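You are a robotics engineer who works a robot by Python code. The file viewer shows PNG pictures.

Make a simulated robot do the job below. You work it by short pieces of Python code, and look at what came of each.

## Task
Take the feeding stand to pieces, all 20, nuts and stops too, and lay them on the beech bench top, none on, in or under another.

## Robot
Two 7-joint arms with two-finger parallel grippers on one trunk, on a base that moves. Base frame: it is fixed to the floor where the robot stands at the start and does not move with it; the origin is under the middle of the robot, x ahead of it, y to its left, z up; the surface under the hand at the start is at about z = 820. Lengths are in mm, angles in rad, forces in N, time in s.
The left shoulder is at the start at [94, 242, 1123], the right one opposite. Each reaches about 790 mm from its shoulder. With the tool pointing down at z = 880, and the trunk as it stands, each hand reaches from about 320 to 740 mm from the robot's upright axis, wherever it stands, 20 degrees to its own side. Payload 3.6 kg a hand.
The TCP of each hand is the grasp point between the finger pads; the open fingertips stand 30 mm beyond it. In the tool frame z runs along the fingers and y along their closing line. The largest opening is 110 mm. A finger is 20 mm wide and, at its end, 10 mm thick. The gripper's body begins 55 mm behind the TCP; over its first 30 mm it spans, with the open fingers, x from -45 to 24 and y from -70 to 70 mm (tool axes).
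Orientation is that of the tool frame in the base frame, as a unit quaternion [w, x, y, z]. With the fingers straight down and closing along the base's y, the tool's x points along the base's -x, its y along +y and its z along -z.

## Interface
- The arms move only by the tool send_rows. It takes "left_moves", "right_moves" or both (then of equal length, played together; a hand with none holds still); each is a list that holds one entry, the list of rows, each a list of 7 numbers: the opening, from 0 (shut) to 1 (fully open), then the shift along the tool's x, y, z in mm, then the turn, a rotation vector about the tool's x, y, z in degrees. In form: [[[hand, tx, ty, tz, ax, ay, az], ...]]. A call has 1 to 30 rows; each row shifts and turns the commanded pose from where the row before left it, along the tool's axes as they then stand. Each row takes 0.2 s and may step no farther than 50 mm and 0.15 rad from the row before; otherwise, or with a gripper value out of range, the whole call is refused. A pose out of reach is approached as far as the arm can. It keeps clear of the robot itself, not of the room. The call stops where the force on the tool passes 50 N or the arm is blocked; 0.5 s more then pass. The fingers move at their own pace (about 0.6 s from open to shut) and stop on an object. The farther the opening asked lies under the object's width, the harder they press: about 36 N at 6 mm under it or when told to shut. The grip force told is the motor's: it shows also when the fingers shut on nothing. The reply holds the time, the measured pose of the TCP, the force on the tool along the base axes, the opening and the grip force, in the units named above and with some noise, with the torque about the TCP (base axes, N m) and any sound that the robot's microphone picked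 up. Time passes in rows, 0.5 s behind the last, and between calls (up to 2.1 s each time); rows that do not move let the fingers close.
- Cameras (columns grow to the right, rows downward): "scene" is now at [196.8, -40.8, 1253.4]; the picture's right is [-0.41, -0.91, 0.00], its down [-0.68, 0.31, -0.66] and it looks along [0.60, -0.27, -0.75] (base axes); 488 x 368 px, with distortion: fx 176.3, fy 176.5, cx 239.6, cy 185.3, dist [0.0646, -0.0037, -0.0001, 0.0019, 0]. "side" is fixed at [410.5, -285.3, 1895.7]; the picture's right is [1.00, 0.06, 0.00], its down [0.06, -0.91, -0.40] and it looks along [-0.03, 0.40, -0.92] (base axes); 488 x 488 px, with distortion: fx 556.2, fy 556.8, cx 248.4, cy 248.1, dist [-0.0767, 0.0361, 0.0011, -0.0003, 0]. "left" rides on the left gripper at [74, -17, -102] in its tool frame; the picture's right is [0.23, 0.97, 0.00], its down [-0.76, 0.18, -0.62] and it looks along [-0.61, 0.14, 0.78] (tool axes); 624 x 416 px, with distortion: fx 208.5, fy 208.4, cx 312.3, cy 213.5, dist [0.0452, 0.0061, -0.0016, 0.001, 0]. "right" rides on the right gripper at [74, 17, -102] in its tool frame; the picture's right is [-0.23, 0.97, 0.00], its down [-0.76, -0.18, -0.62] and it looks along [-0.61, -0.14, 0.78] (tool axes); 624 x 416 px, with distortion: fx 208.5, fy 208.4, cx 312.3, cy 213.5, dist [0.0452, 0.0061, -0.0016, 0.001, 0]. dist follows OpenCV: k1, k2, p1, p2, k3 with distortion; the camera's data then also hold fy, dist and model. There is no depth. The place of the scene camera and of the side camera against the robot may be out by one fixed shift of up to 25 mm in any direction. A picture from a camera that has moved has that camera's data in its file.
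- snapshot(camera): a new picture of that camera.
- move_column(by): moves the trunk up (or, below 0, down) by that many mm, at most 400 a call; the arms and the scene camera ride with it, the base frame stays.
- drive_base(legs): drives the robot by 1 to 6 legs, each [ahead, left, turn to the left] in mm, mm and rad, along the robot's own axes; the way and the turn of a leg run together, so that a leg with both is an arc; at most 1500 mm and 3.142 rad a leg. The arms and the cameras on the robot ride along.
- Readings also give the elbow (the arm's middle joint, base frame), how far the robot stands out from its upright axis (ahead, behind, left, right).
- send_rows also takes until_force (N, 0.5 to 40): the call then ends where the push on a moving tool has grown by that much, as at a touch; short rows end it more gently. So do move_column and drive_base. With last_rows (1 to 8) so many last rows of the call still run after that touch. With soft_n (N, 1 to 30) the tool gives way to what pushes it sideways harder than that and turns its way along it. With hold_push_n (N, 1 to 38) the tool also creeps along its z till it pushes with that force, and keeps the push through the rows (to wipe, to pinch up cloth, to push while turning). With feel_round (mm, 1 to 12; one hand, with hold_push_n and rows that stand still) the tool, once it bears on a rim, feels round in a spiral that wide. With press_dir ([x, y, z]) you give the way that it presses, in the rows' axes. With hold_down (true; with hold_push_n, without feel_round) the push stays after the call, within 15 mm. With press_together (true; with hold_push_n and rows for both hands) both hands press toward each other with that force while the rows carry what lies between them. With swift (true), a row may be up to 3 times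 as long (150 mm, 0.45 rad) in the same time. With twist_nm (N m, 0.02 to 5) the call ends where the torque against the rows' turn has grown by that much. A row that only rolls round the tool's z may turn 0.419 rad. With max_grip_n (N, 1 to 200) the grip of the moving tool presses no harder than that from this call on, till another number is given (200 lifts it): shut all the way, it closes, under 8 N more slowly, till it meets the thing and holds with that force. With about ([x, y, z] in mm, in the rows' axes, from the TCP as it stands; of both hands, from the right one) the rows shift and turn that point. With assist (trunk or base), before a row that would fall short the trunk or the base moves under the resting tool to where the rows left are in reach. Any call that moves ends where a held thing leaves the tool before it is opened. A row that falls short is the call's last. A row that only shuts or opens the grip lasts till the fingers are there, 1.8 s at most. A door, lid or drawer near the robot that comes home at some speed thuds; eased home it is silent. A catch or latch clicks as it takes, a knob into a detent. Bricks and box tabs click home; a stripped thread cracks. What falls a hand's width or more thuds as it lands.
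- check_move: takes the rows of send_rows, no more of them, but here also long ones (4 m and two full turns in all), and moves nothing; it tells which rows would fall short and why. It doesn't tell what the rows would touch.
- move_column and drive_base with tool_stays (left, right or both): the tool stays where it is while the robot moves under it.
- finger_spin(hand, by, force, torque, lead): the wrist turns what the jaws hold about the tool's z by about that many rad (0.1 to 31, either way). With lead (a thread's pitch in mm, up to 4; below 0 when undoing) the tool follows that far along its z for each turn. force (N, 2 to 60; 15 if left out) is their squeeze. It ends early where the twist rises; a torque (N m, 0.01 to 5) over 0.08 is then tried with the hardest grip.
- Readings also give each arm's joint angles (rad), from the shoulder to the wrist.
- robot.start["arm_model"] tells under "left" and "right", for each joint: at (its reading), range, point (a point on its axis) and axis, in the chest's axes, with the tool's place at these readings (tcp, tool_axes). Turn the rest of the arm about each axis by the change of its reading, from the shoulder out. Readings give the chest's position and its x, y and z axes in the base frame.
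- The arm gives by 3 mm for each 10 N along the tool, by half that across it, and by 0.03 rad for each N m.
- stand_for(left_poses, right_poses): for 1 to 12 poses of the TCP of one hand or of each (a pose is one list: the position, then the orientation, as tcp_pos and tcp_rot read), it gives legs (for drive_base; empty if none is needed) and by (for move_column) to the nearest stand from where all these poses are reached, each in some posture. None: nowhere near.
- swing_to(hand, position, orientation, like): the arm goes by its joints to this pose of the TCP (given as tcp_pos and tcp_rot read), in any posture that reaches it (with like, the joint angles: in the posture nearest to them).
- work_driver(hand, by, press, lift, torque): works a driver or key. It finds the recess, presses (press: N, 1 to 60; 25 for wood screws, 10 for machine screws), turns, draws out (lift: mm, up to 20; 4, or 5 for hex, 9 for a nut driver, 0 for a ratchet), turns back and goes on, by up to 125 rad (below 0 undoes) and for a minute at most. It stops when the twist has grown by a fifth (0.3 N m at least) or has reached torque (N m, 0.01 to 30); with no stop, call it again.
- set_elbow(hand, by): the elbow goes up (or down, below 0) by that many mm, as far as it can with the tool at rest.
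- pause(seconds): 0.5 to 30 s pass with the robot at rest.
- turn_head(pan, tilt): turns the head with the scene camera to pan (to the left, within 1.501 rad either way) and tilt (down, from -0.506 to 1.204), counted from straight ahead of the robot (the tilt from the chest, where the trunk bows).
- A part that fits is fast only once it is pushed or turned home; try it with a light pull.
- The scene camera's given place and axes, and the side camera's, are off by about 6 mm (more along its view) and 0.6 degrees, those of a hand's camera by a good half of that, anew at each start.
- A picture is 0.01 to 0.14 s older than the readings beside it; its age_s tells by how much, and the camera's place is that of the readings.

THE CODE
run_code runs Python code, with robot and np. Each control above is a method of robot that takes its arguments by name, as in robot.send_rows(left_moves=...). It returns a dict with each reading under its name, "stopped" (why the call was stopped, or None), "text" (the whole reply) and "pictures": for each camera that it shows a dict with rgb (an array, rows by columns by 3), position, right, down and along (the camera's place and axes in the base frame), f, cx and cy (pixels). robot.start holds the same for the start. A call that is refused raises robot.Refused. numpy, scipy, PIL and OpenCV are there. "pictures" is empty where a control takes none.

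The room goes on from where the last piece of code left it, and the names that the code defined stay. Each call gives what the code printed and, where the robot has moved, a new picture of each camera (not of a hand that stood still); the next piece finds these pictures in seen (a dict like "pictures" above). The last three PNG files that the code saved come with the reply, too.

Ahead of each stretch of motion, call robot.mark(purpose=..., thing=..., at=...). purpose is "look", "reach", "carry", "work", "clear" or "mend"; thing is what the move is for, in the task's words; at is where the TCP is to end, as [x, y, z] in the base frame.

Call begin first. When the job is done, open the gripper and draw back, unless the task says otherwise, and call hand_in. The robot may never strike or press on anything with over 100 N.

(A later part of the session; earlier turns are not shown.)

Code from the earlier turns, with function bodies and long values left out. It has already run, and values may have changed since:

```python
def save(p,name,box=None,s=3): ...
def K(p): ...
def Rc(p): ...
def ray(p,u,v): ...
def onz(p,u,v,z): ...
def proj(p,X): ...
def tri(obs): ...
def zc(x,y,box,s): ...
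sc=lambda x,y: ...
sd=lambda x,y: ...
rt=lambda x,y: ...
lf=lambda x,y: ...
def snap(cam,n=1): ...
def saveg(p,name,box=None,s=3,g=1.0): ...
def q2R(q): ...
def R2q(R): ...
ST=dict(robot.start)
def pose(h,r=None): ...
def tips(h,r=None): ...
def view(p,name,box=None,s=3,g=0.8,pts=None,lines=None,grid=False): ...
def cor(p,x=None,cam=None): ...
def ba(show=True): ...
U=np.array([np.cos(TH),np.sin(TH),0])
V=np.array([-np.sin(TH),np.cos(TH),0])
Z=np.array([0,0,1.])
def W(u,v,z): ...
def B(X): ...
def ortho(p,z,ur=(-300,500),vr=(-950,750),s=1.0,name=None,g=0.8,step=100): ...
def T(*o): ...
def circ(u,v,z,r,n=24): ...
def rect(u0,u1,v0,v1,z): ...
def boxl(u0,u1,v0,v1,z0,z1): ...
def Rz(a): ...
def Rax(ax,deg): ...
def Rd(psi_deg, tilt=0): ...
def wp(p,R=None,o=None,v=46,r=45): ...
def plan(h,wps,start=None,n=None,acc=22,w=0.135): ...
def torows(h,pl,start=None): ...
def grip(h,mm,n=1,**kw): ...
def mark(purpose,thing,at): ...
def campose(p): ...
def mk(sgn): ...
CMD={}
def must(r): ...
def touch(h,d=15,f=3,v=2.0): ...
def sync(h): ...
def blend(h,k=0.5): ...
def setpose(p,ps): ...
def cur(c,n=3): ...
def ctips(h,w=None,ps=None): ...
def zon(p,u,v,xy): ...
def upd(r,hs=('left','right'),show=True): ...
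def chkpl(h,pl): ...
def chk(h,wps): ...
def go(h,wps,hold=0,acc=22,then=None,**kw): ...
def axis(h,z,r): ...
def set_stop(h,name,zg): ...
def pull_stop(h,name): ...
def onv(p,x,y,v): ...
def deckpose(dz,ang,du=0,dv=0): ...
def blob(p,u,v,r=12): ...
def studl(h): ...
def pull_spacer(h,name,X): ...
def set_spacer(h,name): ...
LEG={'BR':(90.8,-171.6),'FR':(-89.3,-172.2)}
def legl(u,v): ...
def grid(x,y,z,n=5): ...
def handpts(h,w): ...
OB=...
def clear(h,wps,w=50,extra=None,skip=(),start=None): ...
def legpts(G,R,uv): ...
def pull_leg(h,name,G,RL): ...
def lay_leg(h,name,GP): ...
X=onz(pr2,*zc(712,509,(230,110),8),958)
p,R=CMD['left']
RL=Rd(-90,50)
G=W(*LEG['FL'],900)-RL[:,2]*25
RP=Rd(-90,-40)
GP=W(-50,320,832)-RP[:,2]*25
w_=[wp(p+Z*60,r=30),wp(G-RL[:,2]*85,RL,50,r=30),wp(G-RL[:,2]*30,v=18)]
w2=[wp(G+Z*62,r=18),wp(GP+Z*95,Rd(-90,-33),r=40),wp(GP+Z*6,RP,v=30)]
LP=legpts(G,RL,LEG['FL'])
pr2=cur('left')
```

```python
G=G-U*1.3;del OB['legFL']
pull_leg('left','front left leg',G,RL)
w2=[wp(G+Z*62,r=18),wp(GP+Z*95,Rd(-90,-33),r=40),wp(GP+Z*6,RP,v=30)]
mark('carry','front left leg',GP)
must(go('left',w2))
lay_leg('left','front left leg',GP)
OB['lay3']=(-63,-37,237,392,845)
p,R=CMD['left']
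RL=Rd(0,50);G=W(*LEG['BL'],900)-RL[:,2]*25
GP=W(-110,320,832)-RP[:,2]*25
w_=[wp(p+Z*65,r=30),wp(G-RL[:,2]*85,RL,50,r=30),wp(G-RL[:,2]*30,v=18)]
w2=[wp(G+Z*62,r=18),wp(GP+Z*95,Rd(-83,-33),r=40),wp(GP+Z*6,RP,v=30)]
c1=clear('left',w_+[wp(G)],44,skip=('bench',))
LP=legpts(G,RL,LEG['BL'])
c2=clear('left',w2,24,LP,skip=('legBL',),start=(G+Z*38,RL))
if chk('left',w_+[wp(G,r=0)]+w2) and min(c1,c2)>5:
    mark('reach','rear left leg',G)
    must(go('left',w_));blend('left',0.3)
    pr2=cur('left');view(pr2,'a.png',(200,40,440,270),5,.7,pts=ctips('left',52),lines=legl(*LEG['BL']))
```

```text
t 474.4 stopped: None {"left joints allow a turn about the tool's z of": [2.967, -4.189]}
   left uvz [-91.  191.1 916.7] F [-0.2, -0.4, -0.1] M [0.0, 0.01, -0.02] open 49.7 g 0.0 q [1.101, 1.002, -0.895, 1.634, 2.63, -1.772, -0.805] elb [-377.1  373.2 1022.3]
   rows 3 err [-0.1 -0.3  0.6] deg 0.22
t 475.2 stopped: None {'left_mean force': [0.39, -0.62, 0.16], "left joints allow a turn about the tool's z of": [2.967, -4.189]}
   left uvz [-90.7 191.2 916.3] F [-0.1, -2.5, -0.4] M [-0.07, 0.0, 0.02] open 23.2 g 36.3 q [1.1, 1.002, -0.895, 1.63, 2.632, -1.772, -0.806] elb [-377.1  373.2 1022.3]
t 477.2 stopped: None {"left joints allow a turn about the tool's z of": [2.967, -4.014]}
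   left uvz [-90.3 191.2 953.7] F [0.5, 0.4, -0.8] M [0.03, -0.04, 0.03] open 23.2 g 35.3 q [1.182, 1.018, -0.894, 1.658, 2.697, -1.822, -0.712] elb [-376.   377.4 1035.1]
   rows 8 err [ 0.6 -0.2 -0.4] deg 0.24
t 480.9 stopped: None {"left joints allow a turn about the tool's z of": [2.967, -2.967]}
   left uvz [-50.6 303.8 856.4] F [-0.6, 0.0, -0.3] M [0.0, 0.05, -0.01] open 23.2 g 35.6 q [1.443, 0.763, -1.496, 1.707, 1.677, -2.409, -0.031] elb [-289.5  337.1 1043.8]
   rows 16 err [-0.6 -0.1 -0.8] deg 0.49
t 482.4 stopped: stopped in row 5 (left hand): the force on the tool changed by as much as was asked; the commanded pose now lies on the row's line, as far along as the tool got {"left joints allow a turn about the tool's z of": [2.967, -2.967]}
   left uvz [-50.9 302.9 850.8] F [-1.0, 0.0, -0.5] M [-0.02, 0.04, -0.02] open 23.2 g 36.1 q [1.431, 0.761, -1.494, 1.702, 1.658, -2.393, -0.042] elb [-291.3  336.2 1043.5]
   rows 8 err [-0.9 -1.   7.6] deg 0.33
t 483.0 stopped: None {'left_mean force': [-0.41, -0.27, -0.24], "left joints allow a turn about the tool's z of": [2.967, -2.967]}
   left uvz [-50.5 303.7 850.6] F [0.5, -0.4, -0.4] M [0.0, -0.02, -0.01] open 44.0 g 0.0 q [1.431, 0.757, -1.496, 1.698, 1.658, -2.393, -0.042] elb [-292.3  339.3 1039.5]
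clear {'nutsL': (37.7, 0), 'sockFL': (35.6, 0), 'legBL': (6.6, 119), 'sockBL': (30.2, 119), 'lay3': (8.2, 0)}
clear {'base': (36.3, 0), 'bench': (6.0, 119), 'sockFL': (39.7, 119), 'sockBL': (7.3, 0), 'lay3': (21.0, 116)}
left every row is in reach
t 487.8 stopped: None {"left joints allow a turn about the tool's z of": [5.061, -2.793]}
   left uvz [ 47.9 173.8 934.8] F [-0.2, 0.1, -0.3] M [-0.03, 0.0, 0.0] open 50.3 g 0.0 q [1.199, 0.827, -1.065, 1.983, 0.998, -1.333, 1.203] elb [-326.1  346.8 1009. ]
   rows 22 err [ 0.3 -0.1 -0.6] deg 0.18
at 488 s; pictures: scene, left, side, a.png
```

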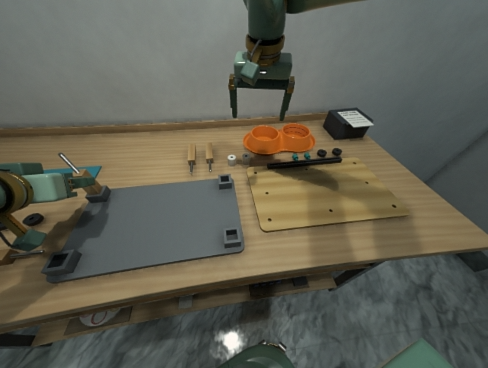

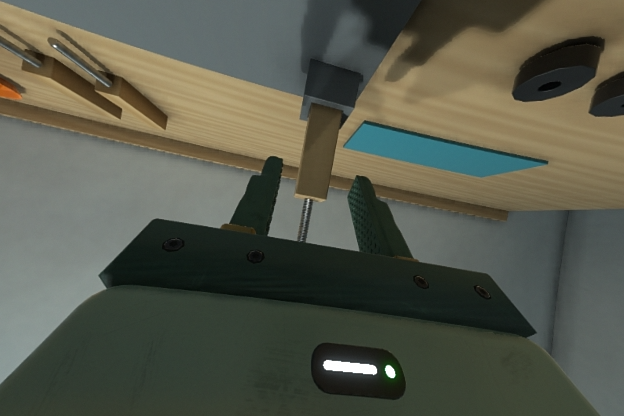

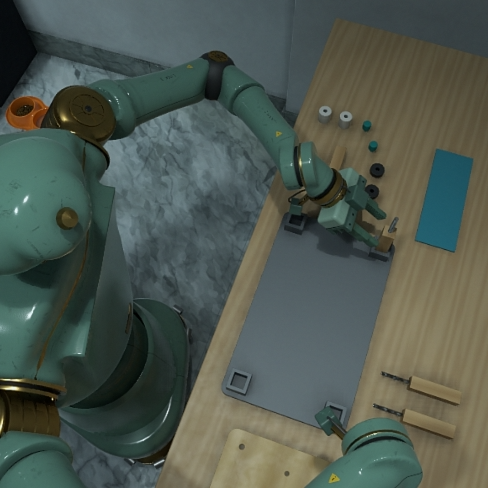

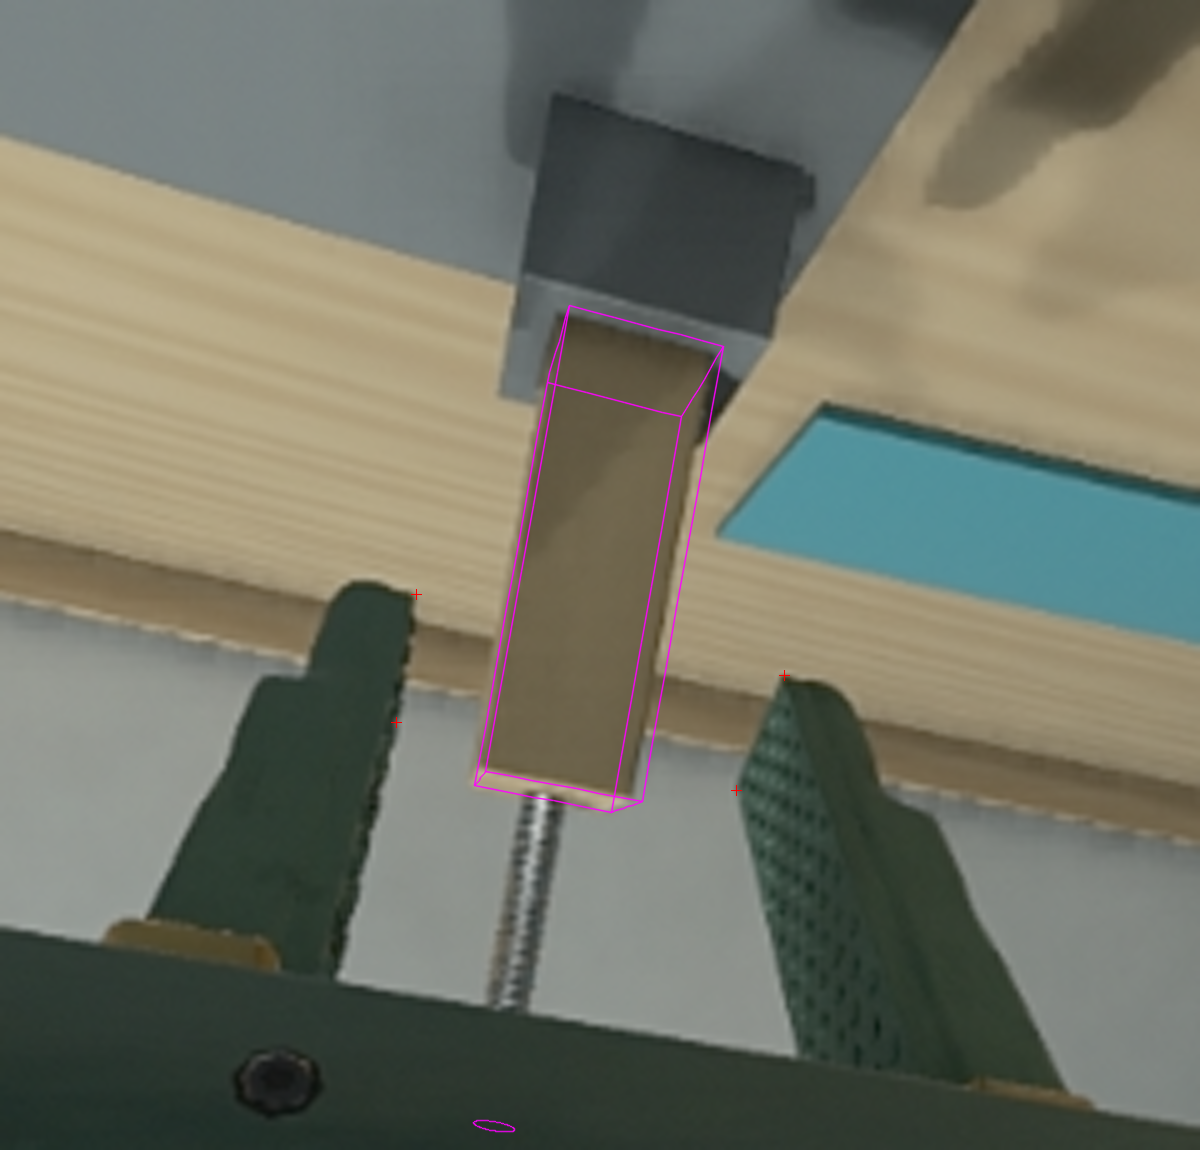

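```python
G=G-V*1.2;del OB['legBL']
pull_leg('left','rear left leg',G,RL)
w2=[wp(G+Z*62,r=18),wp(GP+Z*95,Rd(-83,-33),r=40),wp(GP+Z*6,RP,v=30)]
mark('carry','rear left leg',GP)
must(go('left',w2))
lay_leg('left','rear left leg',GP)
p,R=CMD['left']
E=W(-110,330,1060)
mark('clear','rear left leg',E)
must(go('left',[wp(p+Z*55,r=25),wp(E,Rd(-55,-15),110)]))
fs,fd,fl,fr=cur('scene',4),cur('side',4),cur('left',3),cur('right',3)
ortho(fd,828,(-190,340),(-380,560),1.65,'a.png',step=100)
view(fr,'b.png',(100,0,560,280),3.4,.7)
view(fl,'c.png',(0,0,624,300),2.5,.7);
```

```text
t 488.8 stopped: None {"left joints allow a turn about the tool's z of": [5.061, -2.793]}
   left uvz [ 69.8 172.8 916.8] F [0.2, -0.2, 1.0] M [-0.03, -0.03, 0.0] open 50.3 g 0.1 q [1.185, 0.764, -1.079, 1.874, 0.948, -1.271, 1.148] elb [-313.4  334.  1000.2]
   rows 3 err [-0.7  0.2  0.7] deg 0.26
t 489.3 stopped: None {'left_mean force': [-0.21, -0.02, 0.68], "left joints allow a turn about the tool's z of": [5.061, -2.793]}
   left uvz [ 70.2 172.7 916.9] F [0.2, 1.5, 1.9] M [0.08, -0.06, 0.02] open 23.4 g 35.7 q [1.187, 0.763, -1.079, 1.873, 0.946, -1.272, 1.148] elb [-313.4  334.  1000.2]
t 491.3 stopped: None {"left joints allow a turn about the tool's z of": [4.887, -2.793]}
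   left uvz [ 69.1 173.  954.2] F [0.0, -0.6, -0.8] M [0.0, 0.03, -0.02] open 23.4 g 36.1 q [1.258, 0.766, -1.052, 1.902, 1.058, -1.365, 1.162] elb [-303.8  338.7 1017.2]
   rows 8 err [-1.4  0.4  0.1] deg 0.22
t 495.8 stopped: None {"left joints allow a turn about the tool's z of": [3.142, -2.793]}
   left uvz [-110.6  304.9  856.8] F [-0.7, 0.5, -0.2] M [-0.03, -0.02, 0.01] open 23.4 g 36.5 q [1.484, 0.918, -1.606, 1.963, 1.737, -2.428, 0.117] elb [-327.5  366.8 1064.8]
   rows 20 err [-0.6  1.  -0.4] deg 0.14
t 497.3 stopped: stopped in row 5 (left hand): the force on the tool changed by as much as was asked; the commanded pose now lies on the row's line, as far along as the tool got {"left joints allow a turn about the tool's z of": [3.142, -2.793]}
   left uvz [-110.8  305.9  850.8] F [-0.9, 0.1, -0.3] M [-0.03, -0.01, 0.0] open 23.4 g 35.9 q [1.47, 0.915, -1.602, 1.953, 1.716, -2.412, 0.106] elb [-329.8  361.8 1060.4]
   rows 8 err [-0.8  1.9  7.6] deg 0.14
t 498.0 stopped: None {'left_mean force': [0.04, -0.13, -0.12], "left joints allow a turn about the tool's z of": [3.142, -2.793]}
   left uvz [-111.1  305.4  850.5] F [0.3, -0.3, 0.2] M [-0.01, -0.04, -0.02] open 44.3 g 0.1 q [1.471, 0.911, -1.611, 1.955, 1.717, -2.423, 0.12] elb [-325.1  362.5 1058.1]
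t 500.3 stopped: None {"left joints allow a turn about the tool's z of": [3.665, -3.142]}
   left uvz [-109.6  329.1 1060.8] F [-0.5, 0.3, 0.0] M [0.01, 0.02, -0.01] open 110.1 g 0.0 q [2.218, 0.997, -1.787, 1.681, 2.635, -2.468, 0.365] elb [-357.6  372.6 1198.7]
   rows 9 err [ 0.4 -0.9  0.8] deg 0.39
at 500 s; pictures: scene, left, side, a.png, b.png, c.png
```

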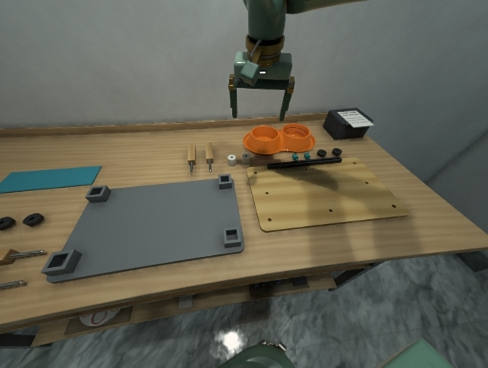

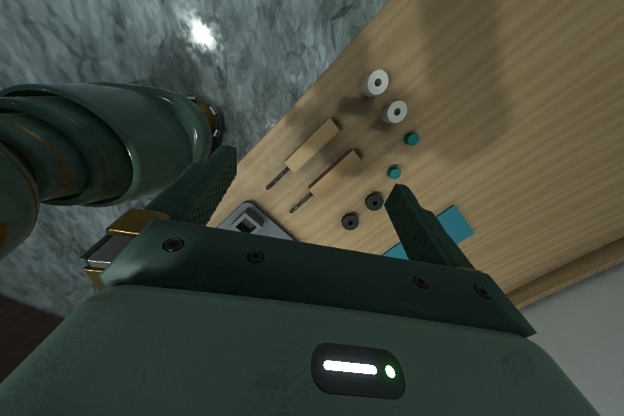

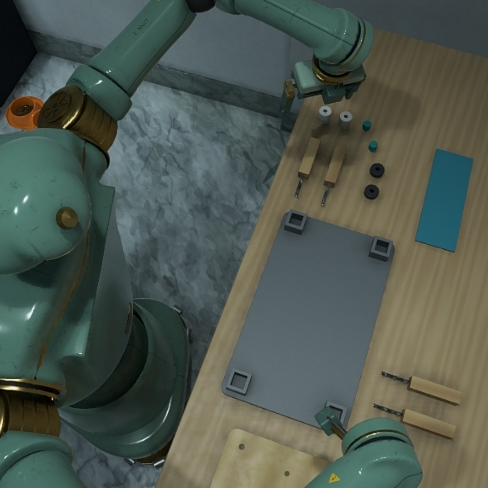

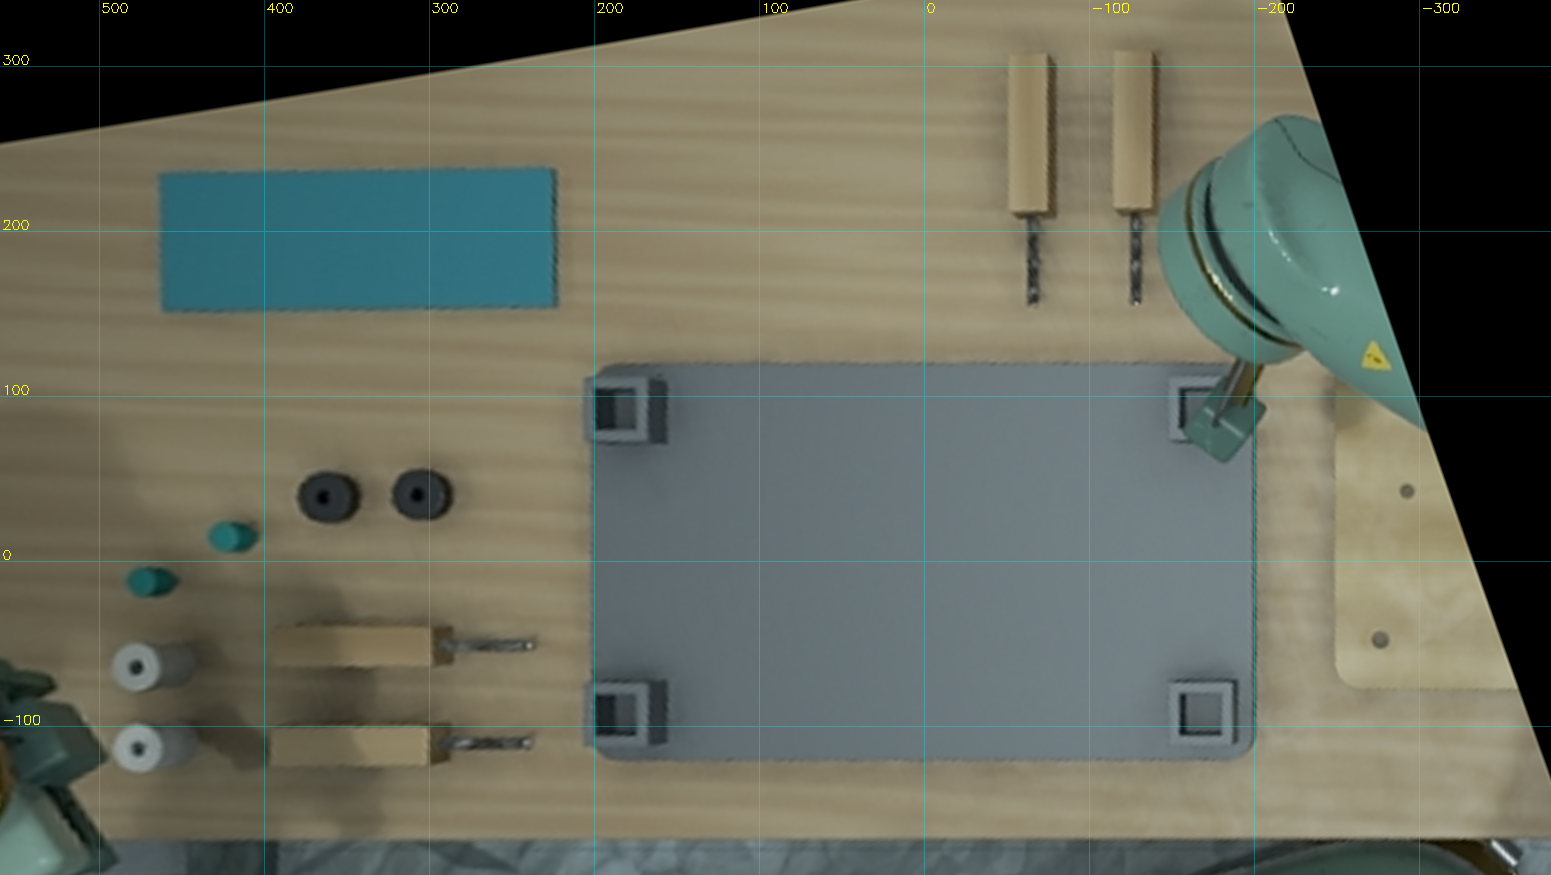

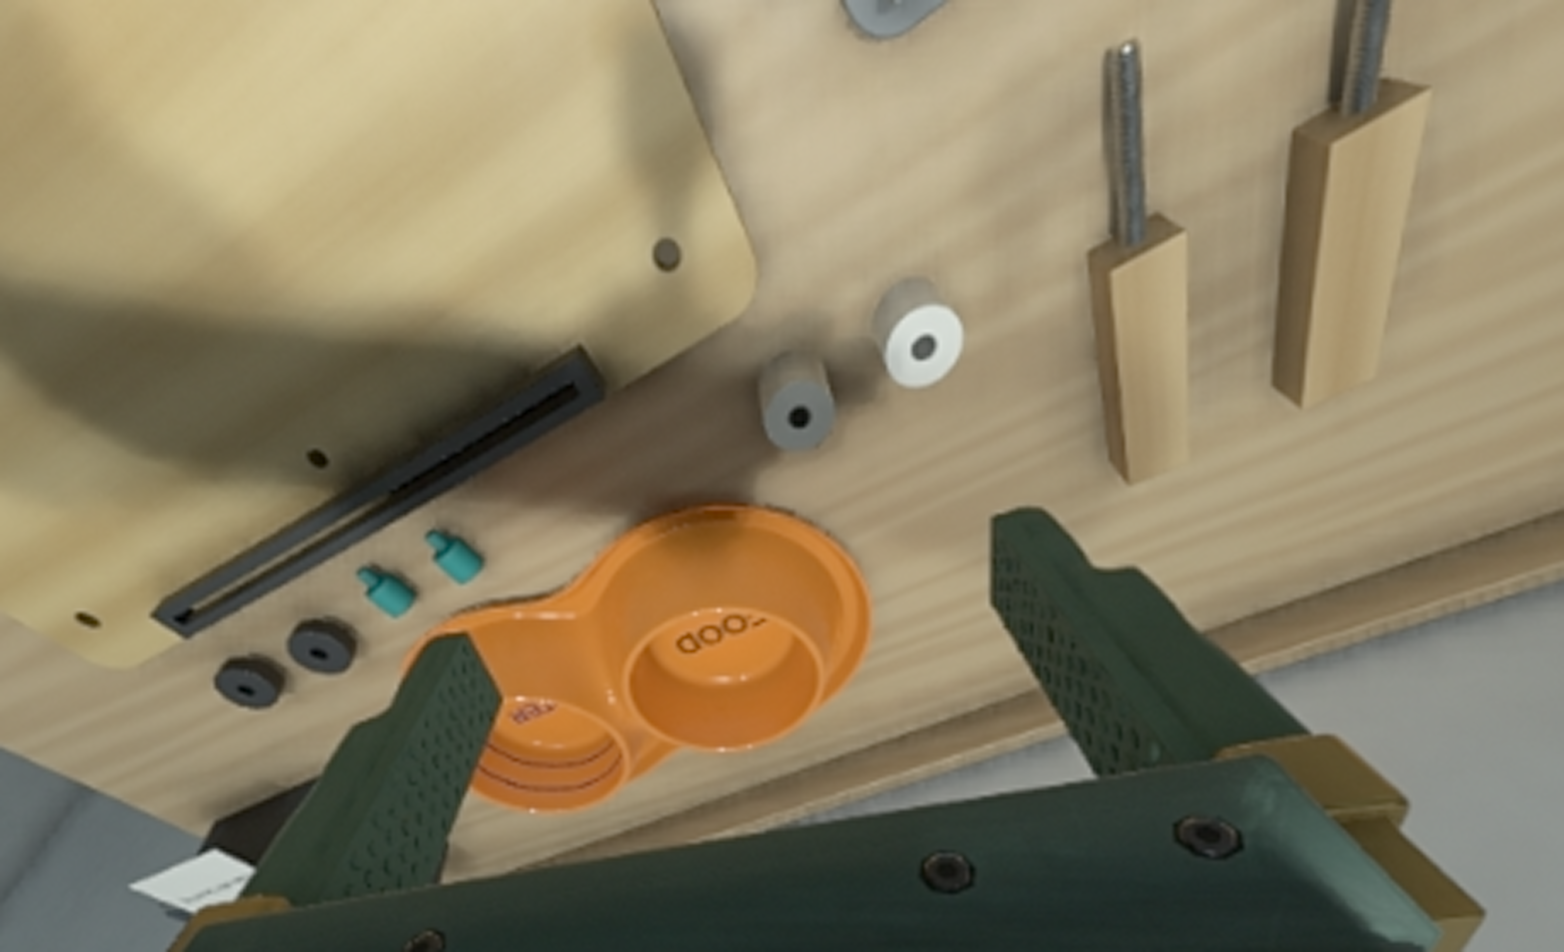

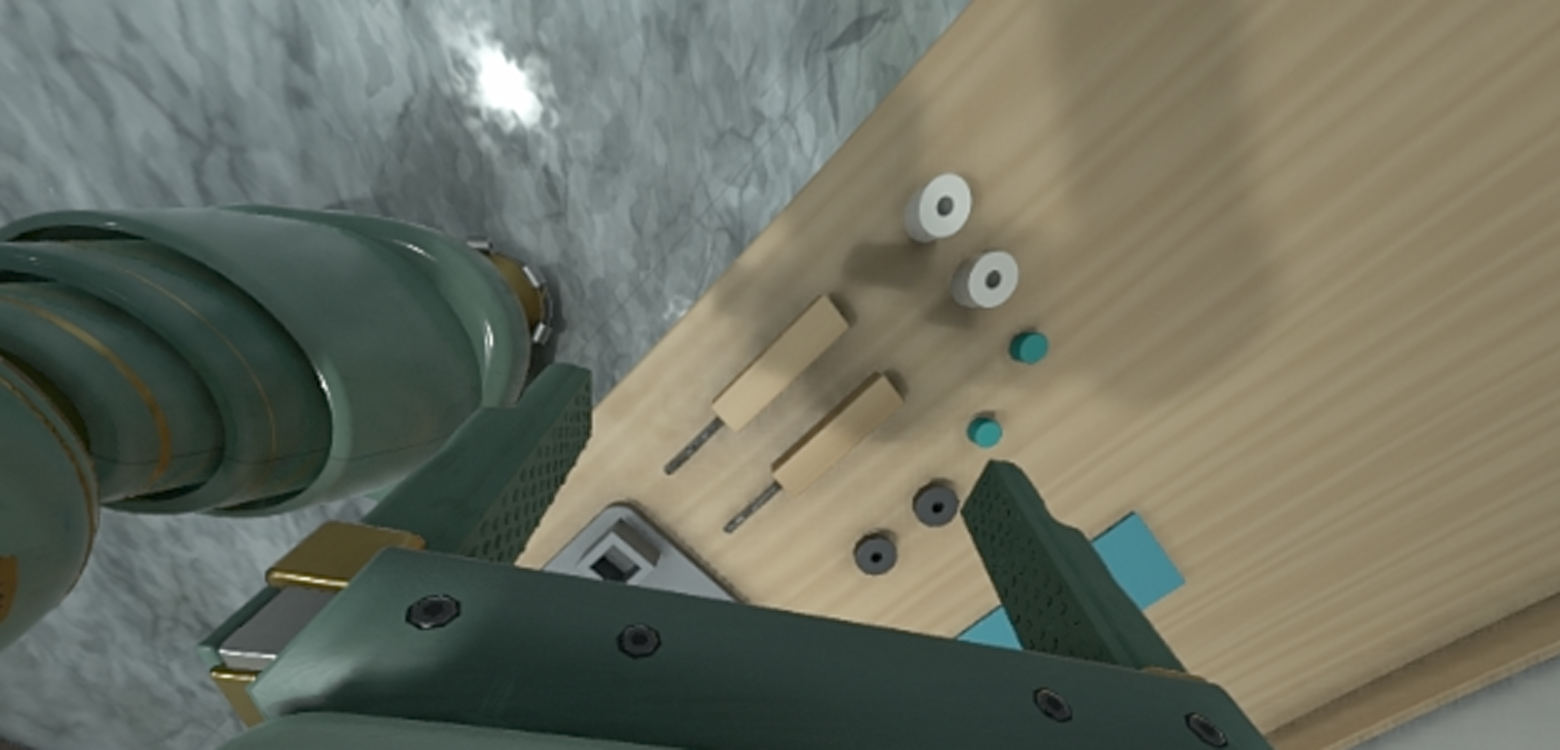

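Request:
hand_in()

```text
Handed in.
```

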